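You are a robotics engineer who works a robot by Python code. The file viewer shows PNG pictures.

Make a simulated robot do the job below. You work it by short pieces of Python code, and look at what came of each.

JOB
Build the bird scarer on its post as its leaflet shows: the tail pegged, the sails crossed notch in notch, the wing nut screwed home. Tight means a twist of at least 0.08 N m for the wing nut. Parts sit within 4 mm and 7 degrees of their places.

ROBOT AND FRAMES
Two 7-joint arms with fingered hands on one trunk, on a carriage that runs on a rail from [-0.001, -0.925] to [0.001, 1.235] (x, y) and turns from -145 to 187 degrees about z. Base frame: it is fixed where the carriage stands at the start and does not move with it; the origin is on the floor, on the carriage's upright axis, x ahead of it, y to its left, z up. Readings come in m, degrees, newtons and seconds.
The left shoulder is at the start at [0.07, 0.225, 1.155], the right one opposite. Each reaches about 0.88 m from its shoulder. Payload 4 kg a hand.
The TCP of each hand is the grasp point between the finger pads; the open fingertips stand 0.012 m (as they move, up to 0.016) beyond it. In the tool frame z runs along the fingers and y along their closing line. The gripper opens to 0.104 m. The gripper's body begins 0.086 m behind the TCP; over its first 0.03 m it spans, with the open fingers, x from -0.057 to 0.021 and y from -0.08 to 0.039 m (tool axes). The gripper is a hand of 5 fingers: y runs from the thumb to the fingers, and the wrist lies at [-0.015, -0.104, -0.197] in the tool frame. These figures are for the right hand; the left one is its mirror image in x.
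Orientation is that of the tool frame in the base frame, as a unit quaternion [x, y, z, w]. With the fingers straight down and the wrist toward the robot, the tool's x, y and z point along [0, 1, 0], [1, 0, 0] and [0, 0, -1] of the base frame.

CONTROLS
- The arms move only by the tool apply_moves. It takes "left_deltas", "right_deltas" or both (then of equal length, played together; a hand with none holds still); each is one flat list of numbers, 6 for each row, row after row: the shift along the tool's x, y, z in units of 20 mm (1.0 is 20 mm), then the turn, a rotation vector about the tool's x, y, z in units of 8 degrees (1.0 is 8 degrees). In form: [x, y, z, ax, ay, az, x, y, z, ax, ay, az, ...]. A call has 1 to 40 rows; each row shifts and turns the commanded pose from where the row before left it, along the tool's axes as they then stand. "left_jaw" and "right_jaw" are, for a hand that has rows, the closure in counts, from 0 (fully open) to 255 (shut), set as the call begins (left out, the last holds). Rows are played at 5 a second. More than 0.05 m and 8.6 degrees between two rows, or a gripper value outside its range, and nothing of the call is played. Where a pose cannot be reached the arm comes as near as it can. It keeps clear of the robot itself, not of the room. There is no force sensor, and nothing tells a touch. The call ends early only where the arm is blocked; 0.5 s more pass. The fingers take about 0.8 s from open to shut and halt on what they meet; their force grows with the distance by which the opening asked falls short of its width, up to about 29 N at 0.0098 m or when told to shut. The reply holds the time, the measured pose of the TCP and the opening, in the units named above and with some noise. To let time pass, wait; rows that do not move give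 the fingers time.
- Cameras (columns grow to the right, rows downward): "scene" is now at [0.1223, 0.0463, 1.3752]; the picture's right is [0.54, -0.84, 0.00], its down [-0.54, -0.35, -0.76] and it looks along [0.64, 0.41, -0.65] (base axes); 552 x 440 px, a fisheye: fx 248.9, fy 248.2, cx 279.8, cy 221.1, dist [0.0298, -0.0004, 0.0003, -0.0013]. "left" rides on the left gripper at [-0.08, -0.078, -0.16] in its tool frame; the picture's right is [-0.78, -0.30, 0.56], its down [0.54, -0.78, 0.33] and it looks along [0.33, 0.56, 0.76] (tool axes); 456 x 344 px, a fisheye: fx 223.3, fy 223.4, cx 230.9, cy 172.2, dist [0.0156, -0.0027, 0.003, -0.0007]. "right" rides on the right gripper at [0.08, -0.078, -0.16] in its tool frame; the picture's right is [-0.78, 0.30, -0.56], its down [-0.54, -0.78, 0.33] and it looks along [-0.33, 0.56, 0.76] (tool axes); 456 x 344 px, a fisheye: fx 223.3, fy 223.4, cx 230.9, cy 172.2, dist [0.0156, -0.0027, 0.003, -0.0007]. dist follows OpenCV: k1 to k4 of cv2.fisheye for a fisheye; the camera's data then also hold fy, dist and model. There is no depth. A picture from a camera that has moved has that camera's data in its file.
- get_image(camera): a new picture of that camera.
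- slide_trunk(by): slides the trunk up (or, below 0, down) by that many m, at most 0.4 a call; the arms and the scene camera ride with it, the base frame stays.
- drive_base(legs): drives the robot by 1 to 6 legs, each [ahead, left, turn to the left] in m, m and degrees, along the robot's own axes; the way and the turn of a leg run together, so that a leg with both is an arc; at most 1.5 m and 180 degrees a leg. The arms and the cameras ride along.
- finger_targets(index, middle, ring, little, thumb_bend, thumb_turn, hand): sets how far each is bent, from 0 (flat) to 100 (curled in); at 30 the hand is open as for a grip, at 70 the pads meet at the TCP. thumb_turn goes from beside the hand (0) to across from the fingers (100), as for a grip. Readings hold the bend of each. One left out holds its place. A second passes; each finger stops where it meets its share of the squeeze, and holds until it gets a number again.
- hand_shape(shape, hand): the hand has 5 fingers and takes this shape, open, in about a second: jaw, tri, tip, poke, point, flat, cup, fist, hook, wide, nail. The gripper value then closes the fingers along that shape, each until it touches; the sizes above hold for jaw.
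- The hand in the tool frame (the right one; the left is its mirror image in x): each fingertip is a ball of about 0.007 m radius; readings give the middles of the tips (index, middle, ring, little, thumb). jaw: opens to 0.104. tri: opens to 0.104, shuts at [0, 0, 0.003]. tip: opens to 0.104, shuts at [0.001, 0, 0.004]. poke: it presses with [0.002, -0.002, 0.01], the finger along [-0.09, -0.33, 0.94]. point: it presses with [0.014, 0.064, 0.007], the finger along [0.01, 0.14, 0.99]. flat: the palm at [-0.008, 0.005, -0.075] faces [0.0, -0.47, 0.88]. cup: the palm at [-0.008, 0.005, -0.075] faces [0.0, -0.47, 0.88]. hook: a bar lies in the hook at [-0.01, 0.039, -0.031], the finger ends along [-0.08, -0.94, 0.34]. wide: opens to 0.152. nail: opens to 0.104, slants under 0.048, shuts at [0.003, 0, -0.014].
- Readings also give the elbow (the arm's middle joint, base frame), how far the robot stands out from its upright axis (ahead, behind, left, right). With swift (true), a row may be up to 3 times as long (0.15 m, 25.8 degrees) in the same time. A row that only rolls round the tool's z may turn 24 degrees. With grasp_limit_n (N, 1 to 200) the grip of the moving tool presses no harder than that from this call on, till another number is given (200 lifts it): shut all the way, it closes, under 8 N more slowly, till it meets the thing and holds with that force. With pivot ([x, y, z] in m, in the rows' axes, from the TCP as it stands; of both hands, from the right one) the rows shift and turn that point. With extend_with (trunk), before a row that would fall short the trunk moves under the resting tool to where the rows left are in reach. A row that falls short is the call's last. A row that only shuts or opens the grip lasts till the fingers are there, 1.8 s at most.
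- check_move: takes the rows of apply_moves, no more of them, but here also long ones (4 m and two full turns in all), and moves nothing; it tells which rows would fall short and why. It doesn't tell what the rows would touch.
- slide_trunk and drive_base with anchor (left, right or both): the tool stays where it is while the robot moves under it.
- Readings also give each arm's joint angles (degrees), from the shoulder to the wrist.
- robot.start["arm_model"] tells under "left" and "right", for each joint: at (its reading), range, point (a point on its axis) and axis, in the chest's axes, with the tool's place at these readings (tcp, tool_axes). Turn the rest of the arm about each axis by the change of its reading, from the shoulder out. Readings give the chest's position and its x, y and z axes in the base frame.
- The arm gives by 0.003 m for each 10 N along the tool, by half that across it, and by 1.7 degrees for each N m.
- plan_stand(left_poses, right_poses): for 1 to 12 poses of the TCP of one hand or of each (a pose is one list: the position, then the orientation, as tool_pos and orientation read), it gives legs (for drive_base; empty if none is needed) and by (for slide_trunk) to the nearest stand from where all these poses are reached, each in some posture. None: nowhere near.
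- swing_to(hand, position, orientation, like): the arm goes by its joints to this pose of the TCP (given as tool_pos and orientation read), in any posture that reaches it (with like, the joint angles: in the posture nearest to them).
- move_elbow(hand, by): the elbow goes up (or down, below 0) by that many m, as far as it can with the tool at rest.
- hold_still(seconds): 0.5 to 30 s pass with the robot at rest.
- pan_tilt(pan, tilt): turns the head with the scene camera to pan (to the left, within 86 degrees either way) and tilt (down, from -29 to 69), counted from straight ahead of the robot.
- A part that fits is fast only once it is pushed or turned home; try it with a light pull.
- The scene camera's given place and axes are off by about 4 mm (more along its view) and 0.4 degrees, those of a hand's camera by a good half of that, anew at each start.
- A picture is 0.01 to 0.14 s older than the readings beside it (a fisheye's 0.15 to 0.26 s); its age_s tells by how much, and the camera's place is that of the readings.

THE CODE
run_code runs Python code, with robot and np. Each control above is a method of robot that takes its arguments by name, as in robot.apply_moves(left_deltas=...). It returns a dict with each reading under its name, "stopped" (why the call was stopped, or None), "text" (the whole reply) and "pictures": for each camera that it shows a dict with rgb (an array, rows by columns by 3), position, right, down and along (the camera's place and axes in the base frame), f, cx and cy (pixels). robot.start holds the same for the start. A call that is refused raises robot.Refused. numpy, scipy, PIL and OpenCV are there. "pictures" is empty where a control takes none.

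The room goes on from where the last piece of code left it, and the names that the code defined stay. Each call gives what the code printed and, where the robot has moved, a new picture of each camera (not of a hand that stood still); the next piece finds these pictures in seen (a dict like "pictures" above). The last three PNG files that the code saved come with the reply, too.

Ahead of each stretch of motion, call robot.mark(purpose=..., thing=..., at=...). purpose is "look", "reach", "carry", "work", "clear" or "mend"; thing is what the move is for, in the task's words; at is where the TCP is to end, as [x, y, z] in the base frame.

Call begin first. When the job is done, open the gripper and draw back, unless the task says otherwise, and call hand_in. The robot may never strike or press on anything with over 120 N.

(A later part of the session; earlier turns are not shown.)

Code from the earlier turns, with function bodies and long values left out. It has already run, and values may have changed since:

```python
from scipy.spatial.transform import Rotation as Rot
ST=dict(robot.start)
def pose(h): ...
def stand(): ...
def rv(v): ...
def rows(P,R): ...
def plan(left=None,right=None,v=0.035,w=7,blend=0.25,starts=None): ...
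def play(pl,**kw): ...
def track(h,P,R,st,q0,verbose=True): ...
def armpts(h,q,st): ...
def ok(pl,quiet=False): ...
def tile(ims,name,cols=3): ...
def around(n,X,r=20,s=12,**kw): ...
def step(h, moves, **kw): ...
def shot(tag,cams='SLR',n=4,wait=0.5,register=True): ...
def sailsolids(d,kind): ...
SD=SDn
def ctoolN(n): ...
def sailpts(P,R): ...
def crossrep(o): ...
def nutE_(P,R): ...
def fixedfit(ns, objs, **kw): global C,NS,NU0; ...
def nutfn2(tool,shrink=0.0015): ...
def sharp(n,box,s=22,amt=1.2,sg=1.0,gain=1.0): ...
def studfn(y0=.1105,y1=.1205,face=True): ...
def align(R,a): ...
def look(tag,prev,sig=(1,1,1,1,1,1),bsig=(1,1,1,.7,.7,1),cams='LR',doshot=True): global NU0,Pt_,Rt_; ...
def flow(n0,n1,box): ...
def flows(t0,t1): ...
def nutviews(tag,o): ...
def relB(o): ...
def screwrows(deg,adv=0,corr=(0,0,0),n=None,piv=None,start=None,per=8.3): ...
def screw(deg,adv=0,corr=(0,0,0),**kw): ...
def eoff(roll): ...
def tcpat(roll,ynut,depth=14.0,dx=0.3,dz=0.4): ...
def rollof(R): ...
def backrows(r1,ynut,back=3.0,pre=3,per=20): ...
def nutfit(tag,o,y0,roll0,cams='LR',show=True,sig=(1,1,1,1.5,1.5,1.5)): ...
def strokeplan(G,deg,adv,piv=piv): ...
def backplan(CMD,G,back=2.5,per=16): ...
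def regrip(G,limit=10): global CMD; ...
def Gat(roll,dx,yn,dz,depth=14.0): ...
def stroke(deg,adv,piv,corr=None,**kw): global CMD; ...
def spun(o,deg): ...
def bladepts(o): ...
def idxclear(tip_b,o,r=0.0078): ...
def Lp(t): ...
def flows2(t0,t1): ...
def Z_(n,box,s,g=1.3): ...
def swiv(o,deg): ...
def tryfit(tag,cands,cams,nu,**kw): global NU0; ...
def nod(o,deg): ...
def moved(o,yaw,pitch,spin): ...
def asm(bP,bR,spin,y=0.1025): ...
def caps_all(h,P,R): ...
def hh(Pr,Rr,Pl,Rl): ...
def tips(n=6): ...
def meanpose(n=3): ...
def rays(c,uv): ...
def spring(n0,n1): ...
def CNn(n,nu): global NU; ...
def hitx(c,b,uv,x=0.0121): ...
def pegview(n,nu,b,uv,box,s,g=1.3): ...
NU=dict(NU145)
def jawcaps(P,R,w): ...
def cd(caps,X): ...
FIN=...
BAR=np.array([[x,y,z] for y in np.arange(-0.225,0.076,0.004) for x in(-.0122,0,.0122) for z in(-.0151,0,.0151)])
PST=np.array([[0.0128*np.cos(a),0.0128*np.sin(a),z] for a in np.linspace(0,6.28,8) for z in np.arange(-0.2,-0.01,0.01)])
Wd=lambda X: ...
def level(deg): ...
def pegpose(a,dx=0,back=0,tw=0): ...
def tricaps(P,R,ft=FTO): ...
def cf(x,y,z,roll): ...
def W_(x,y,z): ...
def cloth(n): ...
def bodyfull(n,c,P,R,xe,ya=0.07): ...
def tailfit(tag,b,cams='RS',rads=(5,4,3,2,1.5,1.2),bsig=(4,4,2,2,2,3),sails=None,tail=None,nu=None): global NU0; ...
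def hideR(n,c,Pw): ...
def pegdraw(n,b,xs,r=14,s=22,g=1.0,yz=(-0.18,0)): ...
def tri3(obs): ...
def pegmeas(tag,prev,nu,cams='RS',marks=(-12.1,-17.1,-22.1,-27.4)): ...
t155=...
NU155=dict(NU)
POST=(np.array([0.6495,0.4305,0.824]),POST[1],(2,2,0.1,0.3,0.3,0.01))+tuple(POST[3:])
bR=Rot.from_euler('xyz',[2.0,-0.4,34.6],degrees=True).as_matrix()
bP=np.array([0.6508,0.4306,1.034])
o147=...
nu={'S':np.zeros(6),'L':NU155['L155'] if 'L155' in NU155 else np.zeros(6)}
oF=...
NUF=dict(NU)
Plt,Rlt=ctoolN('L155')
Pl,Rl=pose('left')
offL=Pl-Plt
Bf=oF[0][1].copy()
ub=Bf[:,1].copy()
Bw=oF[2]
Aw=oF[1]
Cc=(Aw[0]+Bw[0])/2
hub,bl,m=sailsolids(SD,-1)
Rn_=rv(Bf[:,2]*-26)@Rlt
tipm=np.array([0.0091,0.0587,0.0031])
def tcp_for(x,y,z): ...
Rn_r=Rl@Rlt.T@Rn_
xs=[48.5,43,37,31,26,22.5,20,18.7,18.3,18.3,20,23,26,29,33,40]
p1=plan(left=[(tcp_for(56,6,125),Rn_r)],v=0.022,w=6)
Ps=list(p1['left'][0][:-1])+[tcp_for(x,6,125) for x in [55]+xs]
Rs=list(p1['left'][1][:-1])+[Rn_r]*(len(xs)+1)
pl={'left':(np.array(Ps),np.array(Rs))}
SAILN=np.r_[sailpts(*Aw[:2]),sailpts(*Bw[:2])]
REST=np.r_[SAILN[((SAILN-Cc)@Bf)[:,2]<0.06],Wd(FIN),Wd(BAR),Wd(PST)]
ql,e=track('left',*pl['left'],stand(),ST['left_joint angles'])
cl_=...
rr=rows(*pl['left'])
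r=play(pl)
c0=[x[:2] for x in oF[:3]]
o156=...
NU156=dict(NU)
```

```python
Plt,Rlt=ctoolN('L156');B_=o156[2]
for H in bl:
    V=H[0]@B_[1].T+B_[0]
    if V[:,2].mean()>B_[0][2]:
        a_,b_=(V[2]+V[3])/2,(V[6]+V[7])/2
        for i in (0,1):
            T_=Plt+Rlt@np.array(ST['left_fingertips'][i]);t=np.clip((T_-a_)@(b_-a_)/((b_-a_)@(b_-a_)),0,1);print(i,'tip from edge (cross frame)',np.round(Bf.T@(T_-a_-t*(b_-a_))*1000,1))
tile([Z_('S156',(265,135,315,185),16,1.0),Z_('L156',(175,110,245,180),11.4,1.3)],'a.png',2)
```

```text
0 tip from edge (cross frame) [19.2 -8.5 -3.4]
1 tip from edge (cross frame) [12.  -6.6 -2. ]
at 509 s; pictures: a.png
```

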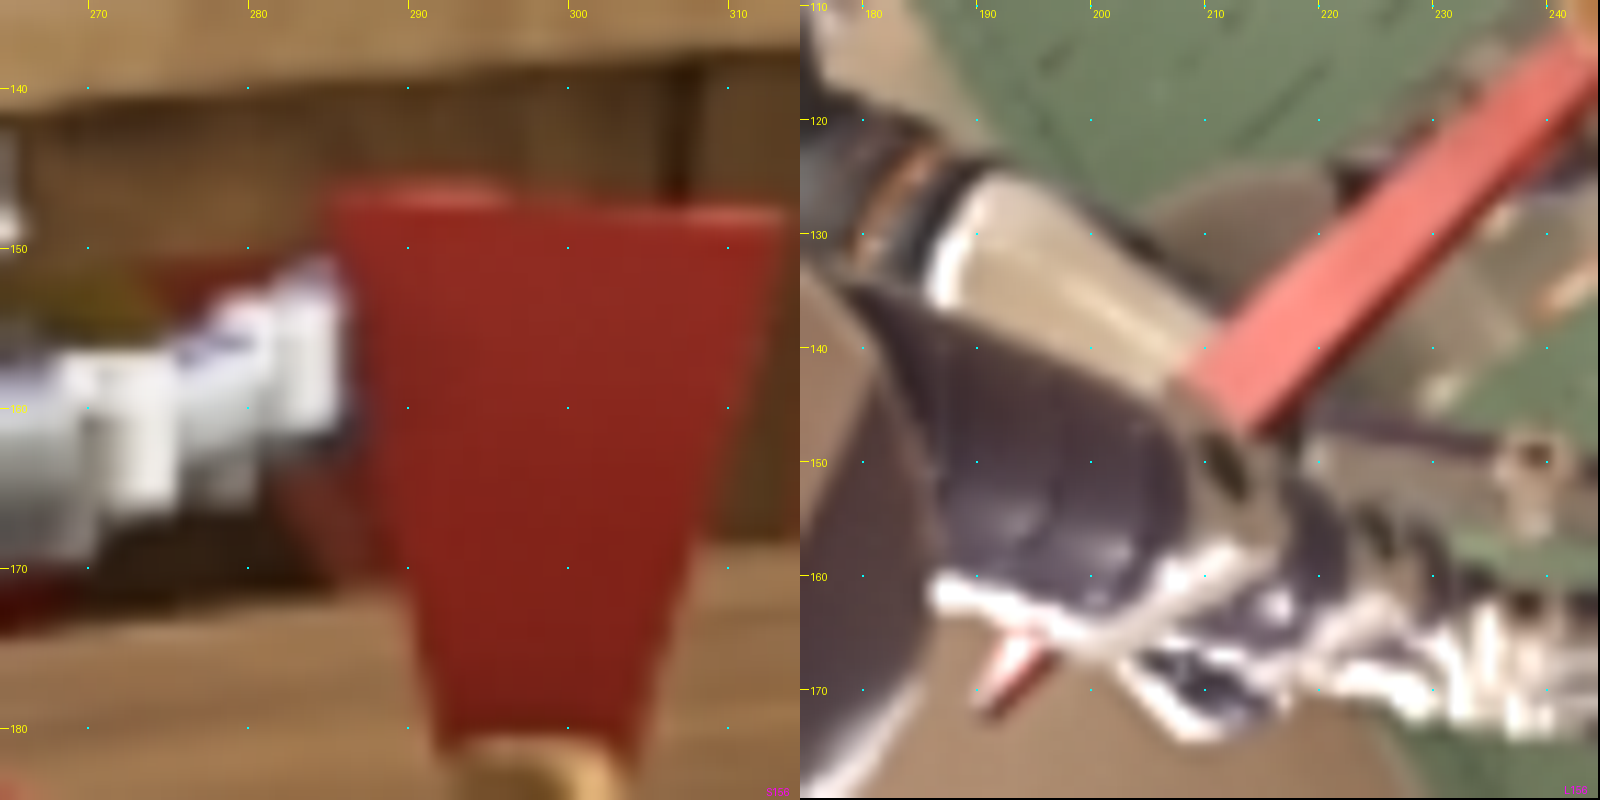

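```python
Pl,Rl=pose('left');PlE=Cc+Bf@[0.21,0.10,0.165]
robot.mark(purpose='clear',thing='sails',at=PlE.tolist())
step('left',[(Bf@[20,3,0],(0,0,0),3)])
shot('157','SL',wait=1.0)
print('near blade',flow('S156','S157',(322,208,360,242)),'far blade',flow('S156','S157',(246,176,278,206)),'low',flow('S156','S157',(286,228,304,264)))
```

```text
left moved mm [14.9 14.4 -1.7] at [0.6924 0.5814 1.1542] w 0.1028 t 510.4
S157 1201 [-1.75  0.81  0.61  0.06  0.01 -0.05] [0.38 0.17 0.27 0.01 0.01 0.01]
L157 67 [-0.81 -1.09 -0.36 -0.06 -0.08  0.02] [0.93 0.86 0.97 0.05 0.05 0.04]
near blade [-0. -0.] far blade [-0.05  0.02] low [-0.03  0.  ]
at 517 s; pictures: scene, left
```

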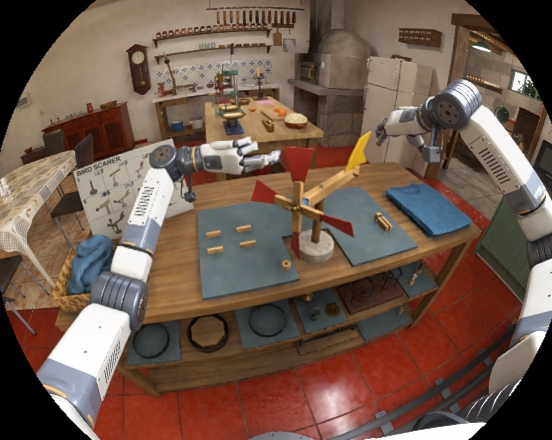

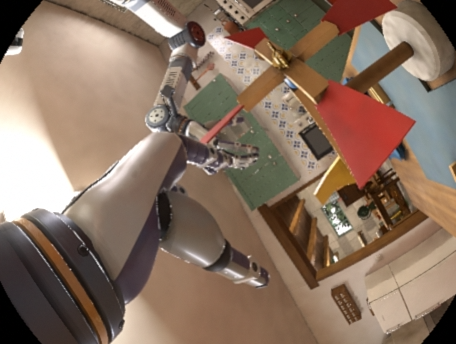

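```python
Pl,Rl=pose('left');PlE=Cc+Bf@[0.20,0.125,0.16]
pl=plan(left=[(PlE,Rl)],v=0.03);print(ok(pl))
ql,e=track('left',*pl['left'],stand(),ST['left_joint angles']);print([np.round(armpts('left',q_,stand())[3],2).tolist() for q_ in ql[::2]],cd(caps_all('left',PlE,Rl),SAILN))
assert ok(pl,True) and armpts('left',ql[-1],stand())[3][2]>0.95
robot.mark(purpose='clear',thing='sails',at=PlE.tolist())
r=play(pl);print(r['stopped'],ST['left_elbow'])
shot('158','SLR',wait=2.0)
oE=tryfit('158',[[x[:2] for x in o156[:3]],spun(o156,0.3),spun(o156,-0.3)],'SL',NU156,rads=(4,3,2,1.5,1.2),sig=(1.5,1.5,1.5,2,2,2),bsig=(1,1,1,.5,.5,1));crossrep(oE);NUE=dict(NU)
Pn,Rn=nutfit('156',o156,6.2,10,cams='L',show=False) if False else (None,None)
print('near blade',flow('S156','S158',(322,208,360,242)),'far blade',flow('S156','S158',(246,176,278,206)))
tE=tailfit('158',t155[0][:2],'RSL',sails=[(1,*oE[1][:2]),(-1,*oE[2][:2])],tail=t155[1][:2],nu=NU155,rads=(4,3,2,1.5,1.2),bsig=(2,2,2,1.5,1.5,1.5));b=tE[0]
print('tail in body',np.round(b[1].T@(tE[1][0]-b[0])*1000,1),np.round(Rot.from_matrix(b[1].T@tE[1][1]).as_rotvec(degrees=True),1))
tile([pegdraw('R158',b,(-12.1,-27.4),14,22),pegdraw('S158',b,(-12.1,-27.4),14,22),pegdraw('L158',b,(12.1,27.4),14,22,1.3)],'b.png',3)
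tile([Z_('S158',(235,115,395,275),5.9,1.1),around('L158',Cc,95,5,gain=1.2)],'c.png',2)
```

```text
left 8 rows ok
True
[[0.42, 0.91, 1.03], [0.42, 0.93, 1.03], [0.42, 0.96, 1.03], [0.42, 0.98, 1.04], [0.42, 0.99, 1.04]] 138
left at [0.6958 0.7302 1.2012] err mm [-0.2  2.6  0.7] deg [-0.2  0.   0. ] w 0.1028 q [  67.   18.  -15.   59.  116.  -86. -149.]
None [0.417, 0.9961, 1.0487]
S158 1491 [-1.98  0.84  0.54  0.06  0.02 -0.05] [0.3  0.14 0.23 0.01 0.01 0.01]
L158 54 [ 0.06 -0.14 -0.18 -0.08 -0.03 -0.01] [0.97 0.86 0.95 0.04 0.05 0.04]
R158 784 [-1.25 -2.63 -0.25 -0.03  0.08 -0.09] [0.29 0.22 0.31 0.01 0.01 0.01]
  S158 408 / 414 med 0.18;  L158 381 / 413 med 0.25;
 nuis {'S158': [0.5, 0.1, -0.5, 0.0, 0.0, 0.0], 'L158': [-0.8, -2.0, 1.7, -0.2, -0.1, 0.2]}
 pose [0.651  0.4305 1.0339] [ 2.13  0.48 33.32] []
 pose [0.5944 0.5172 1.0371] [-90.47   3.52  32.92] []
 pose [0.5943 0.5171 1.038 ] [-42.96 -86.51 -14.63] []
 pose [0.6502 0.4302 0.824 ] [ 0.02 -0.08 -0.  ] [-0.2]
sail 0 centre in body mm [  0.27 103.58  -0.63] normal lean x,z [ 0.37 -2.6 ] long axis deg -3.03 world -3.52
sail 1 centre in body mm [  0.17 103.6    0.24] normal lean x,z [0.94 0.43] long axis deg 88.14 world 86.51
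B in A frame mm [-0.15 -0.86 -0.02] cross angle -91.16 lean [ 0.41 -3.06]
near blade [ 0.05 -0.26] far blade [ 0.08 -0.21]
  R158 154 / 166 med 0.09;  S158 178 / 185 med 0.07;  L158 152 / 167 med 0.16;
 nuis {'R158': [-1.3, -1.0, 0.3, 0.0, -0.1, -0.1], 'S158': [-0.0, 0.2, -0.1, -0.0, 0.0, 0.0], 'L158': [0.3, 2.6, 1.5, -0.2, 0.1, 0.1]}
 pose [0.6502 0.431  1.0347] [ 2.16 -0.97 33.27] []
 pose [0.7482 0.2811 1.0292] [ 3.36 -0.03 33.25] []
tail in body [  -0.4 -179.2    1.3] [ 1.2  0.9 -0.1]
at 531 s; pictures: scene, left, a.png, b.png, c.png
```

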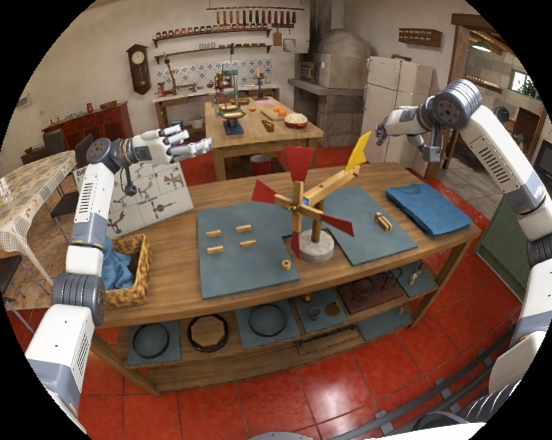

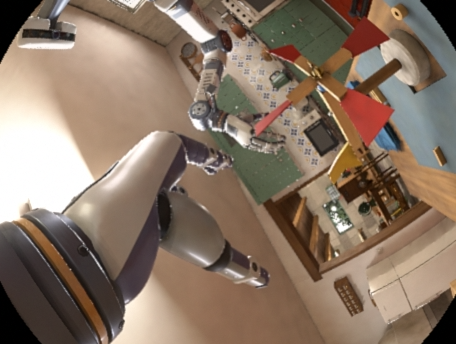

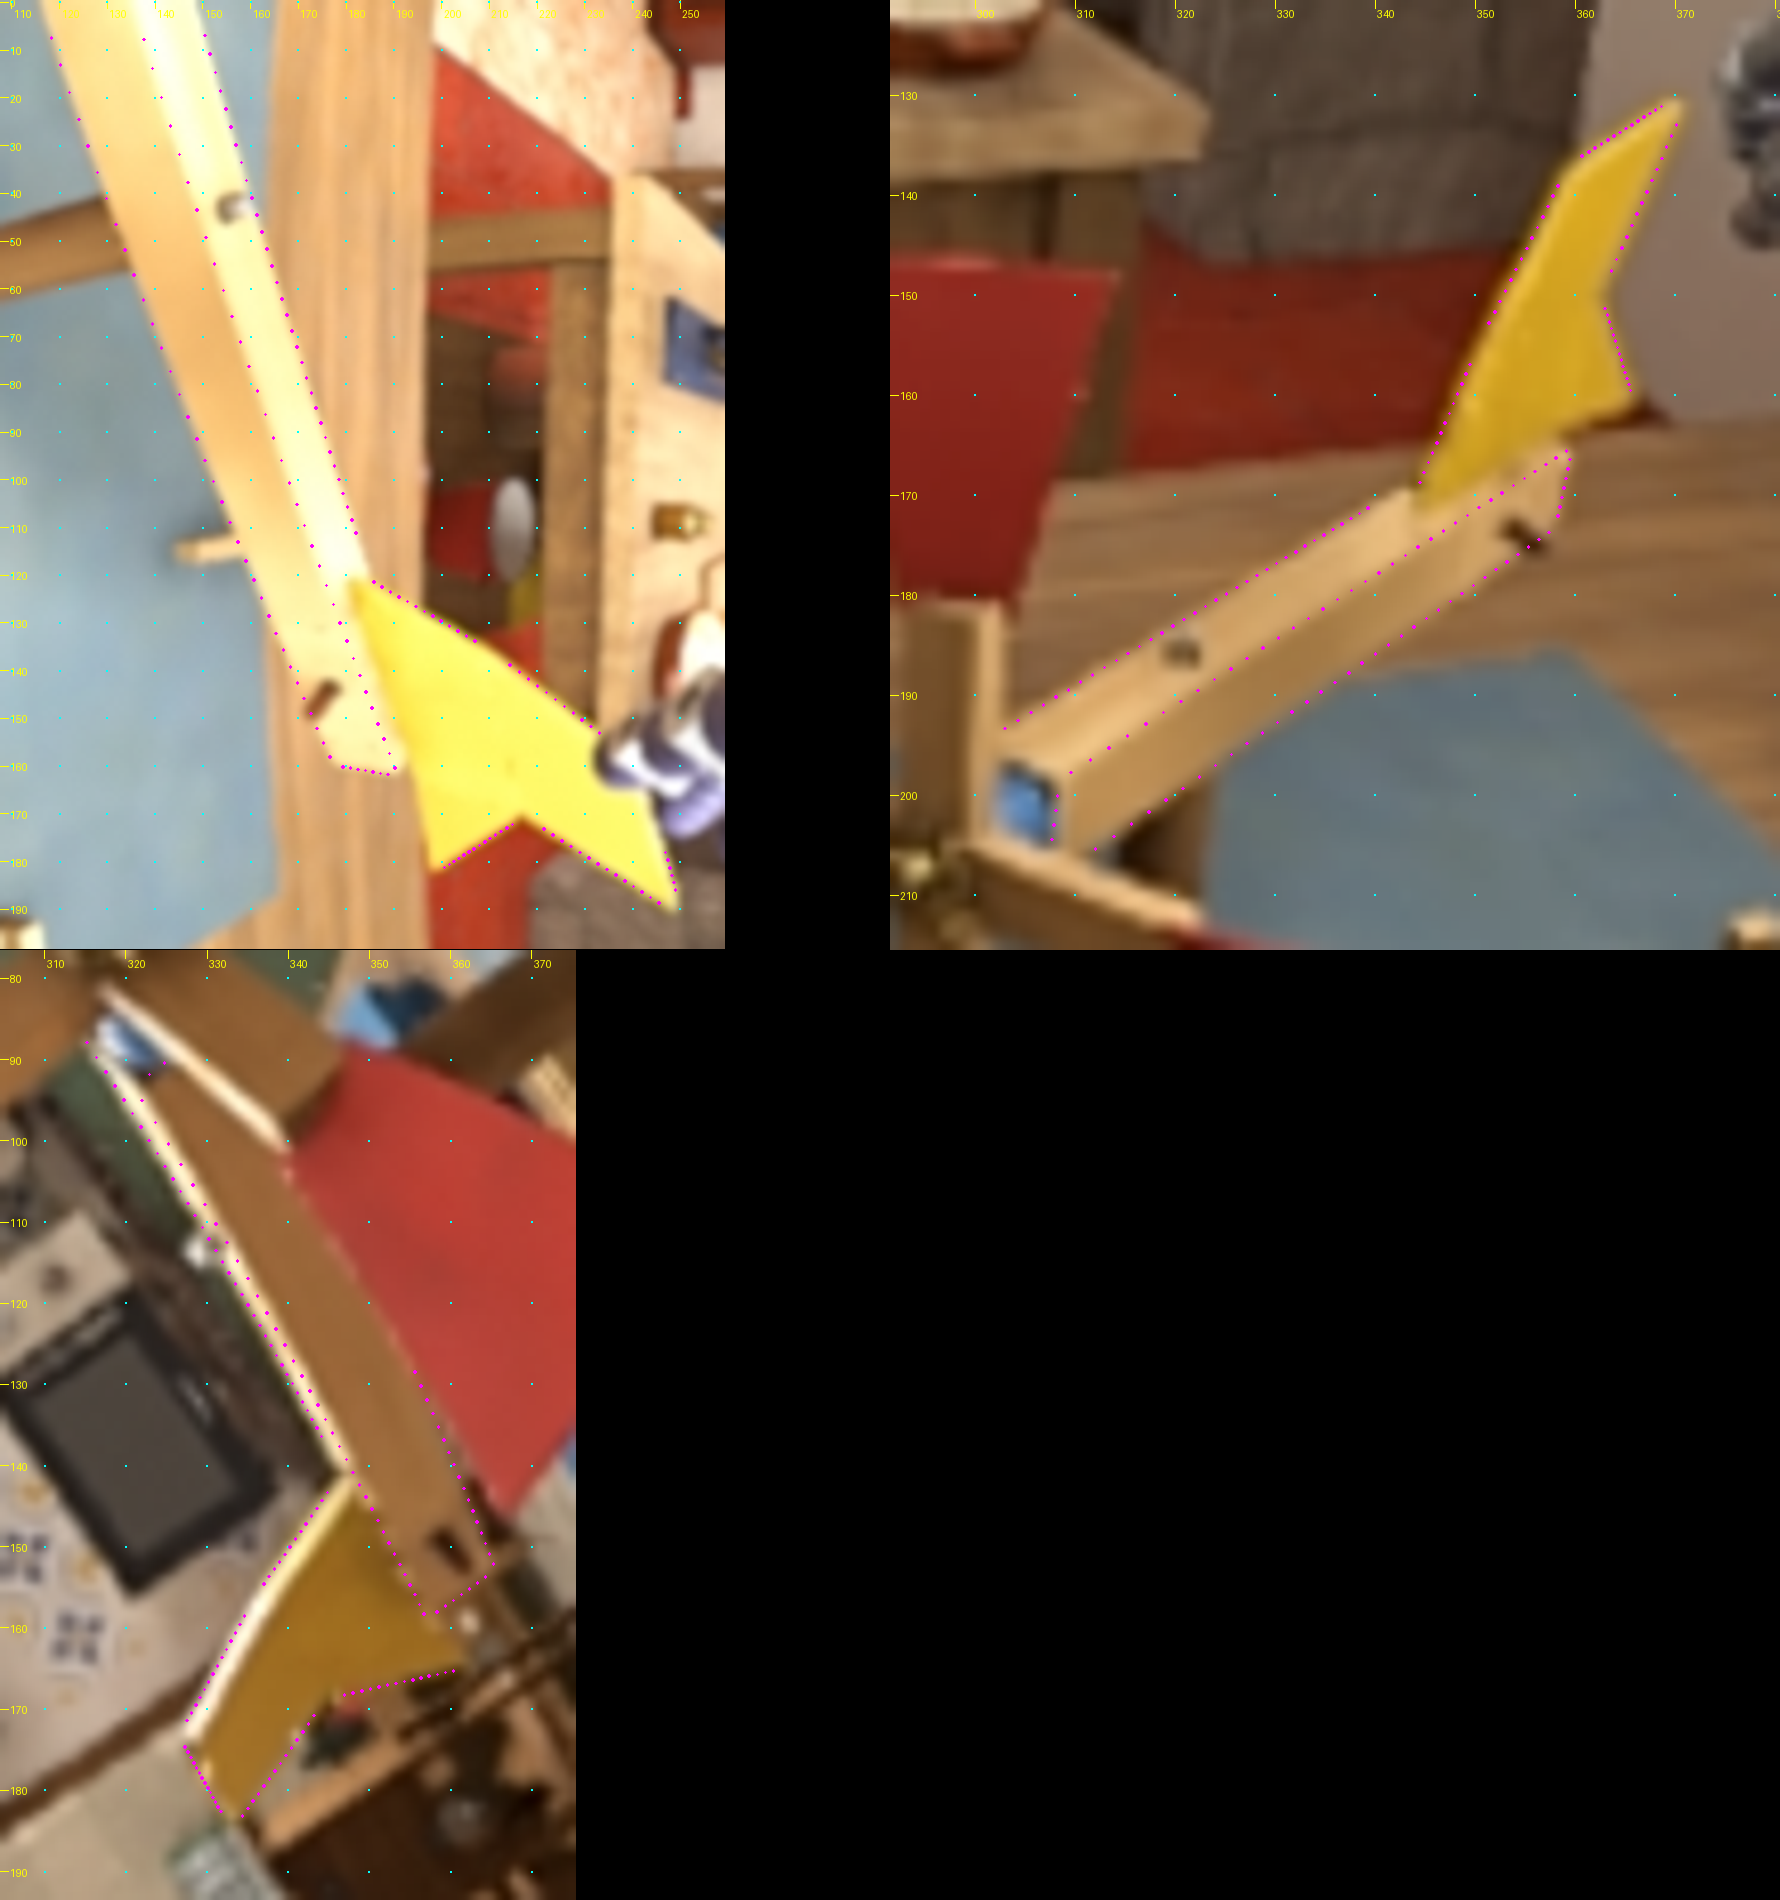

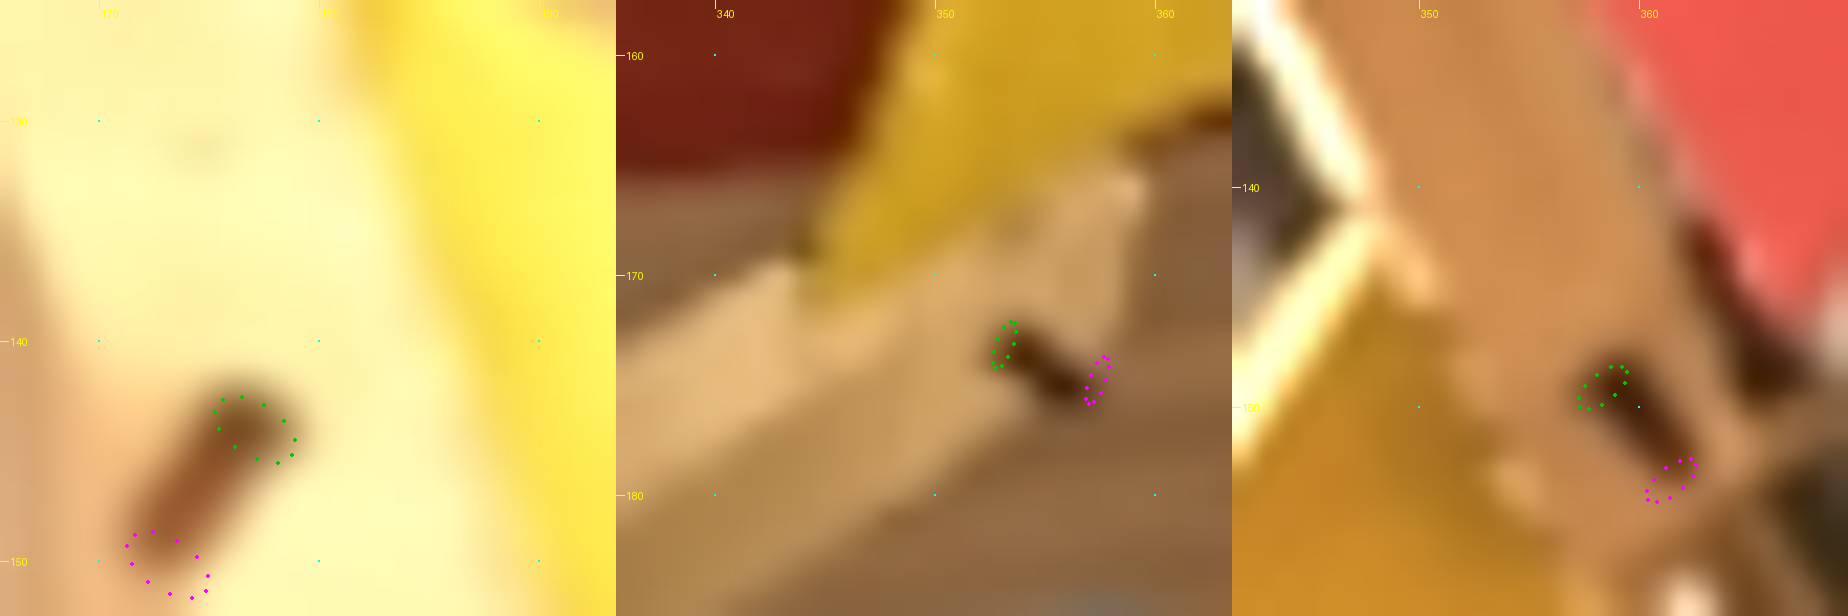

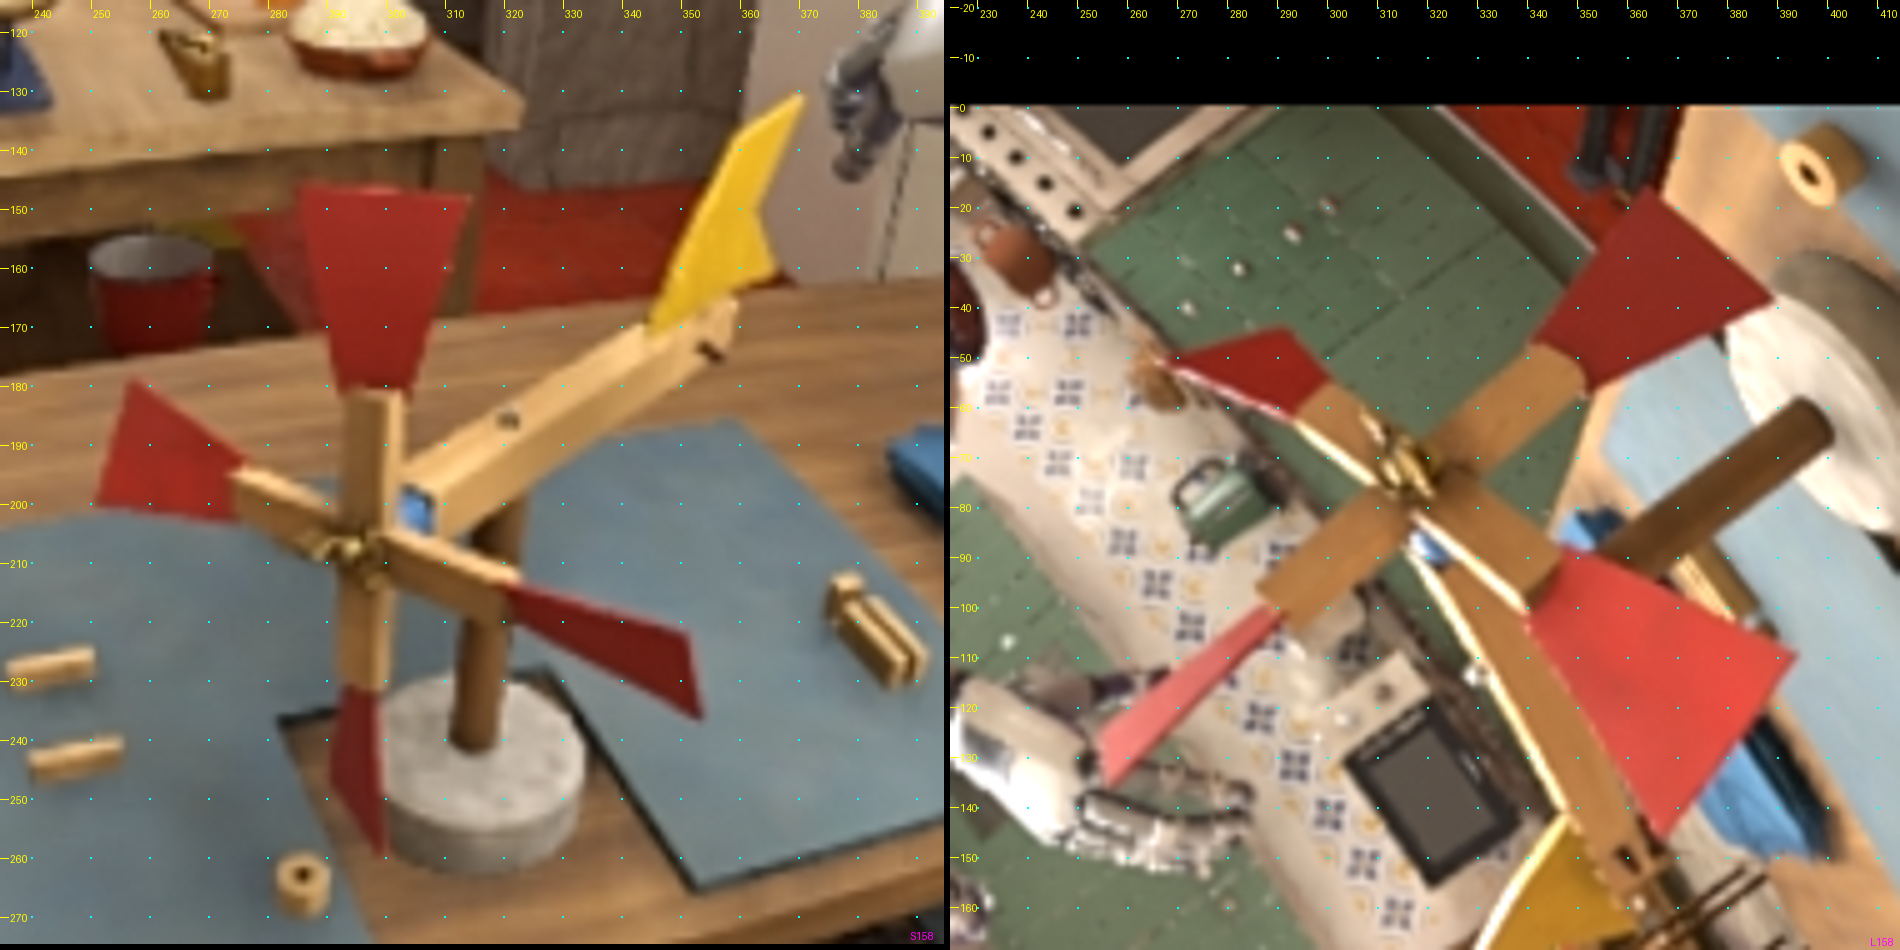

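Request:
hand_in()

```text
Handed in.
```

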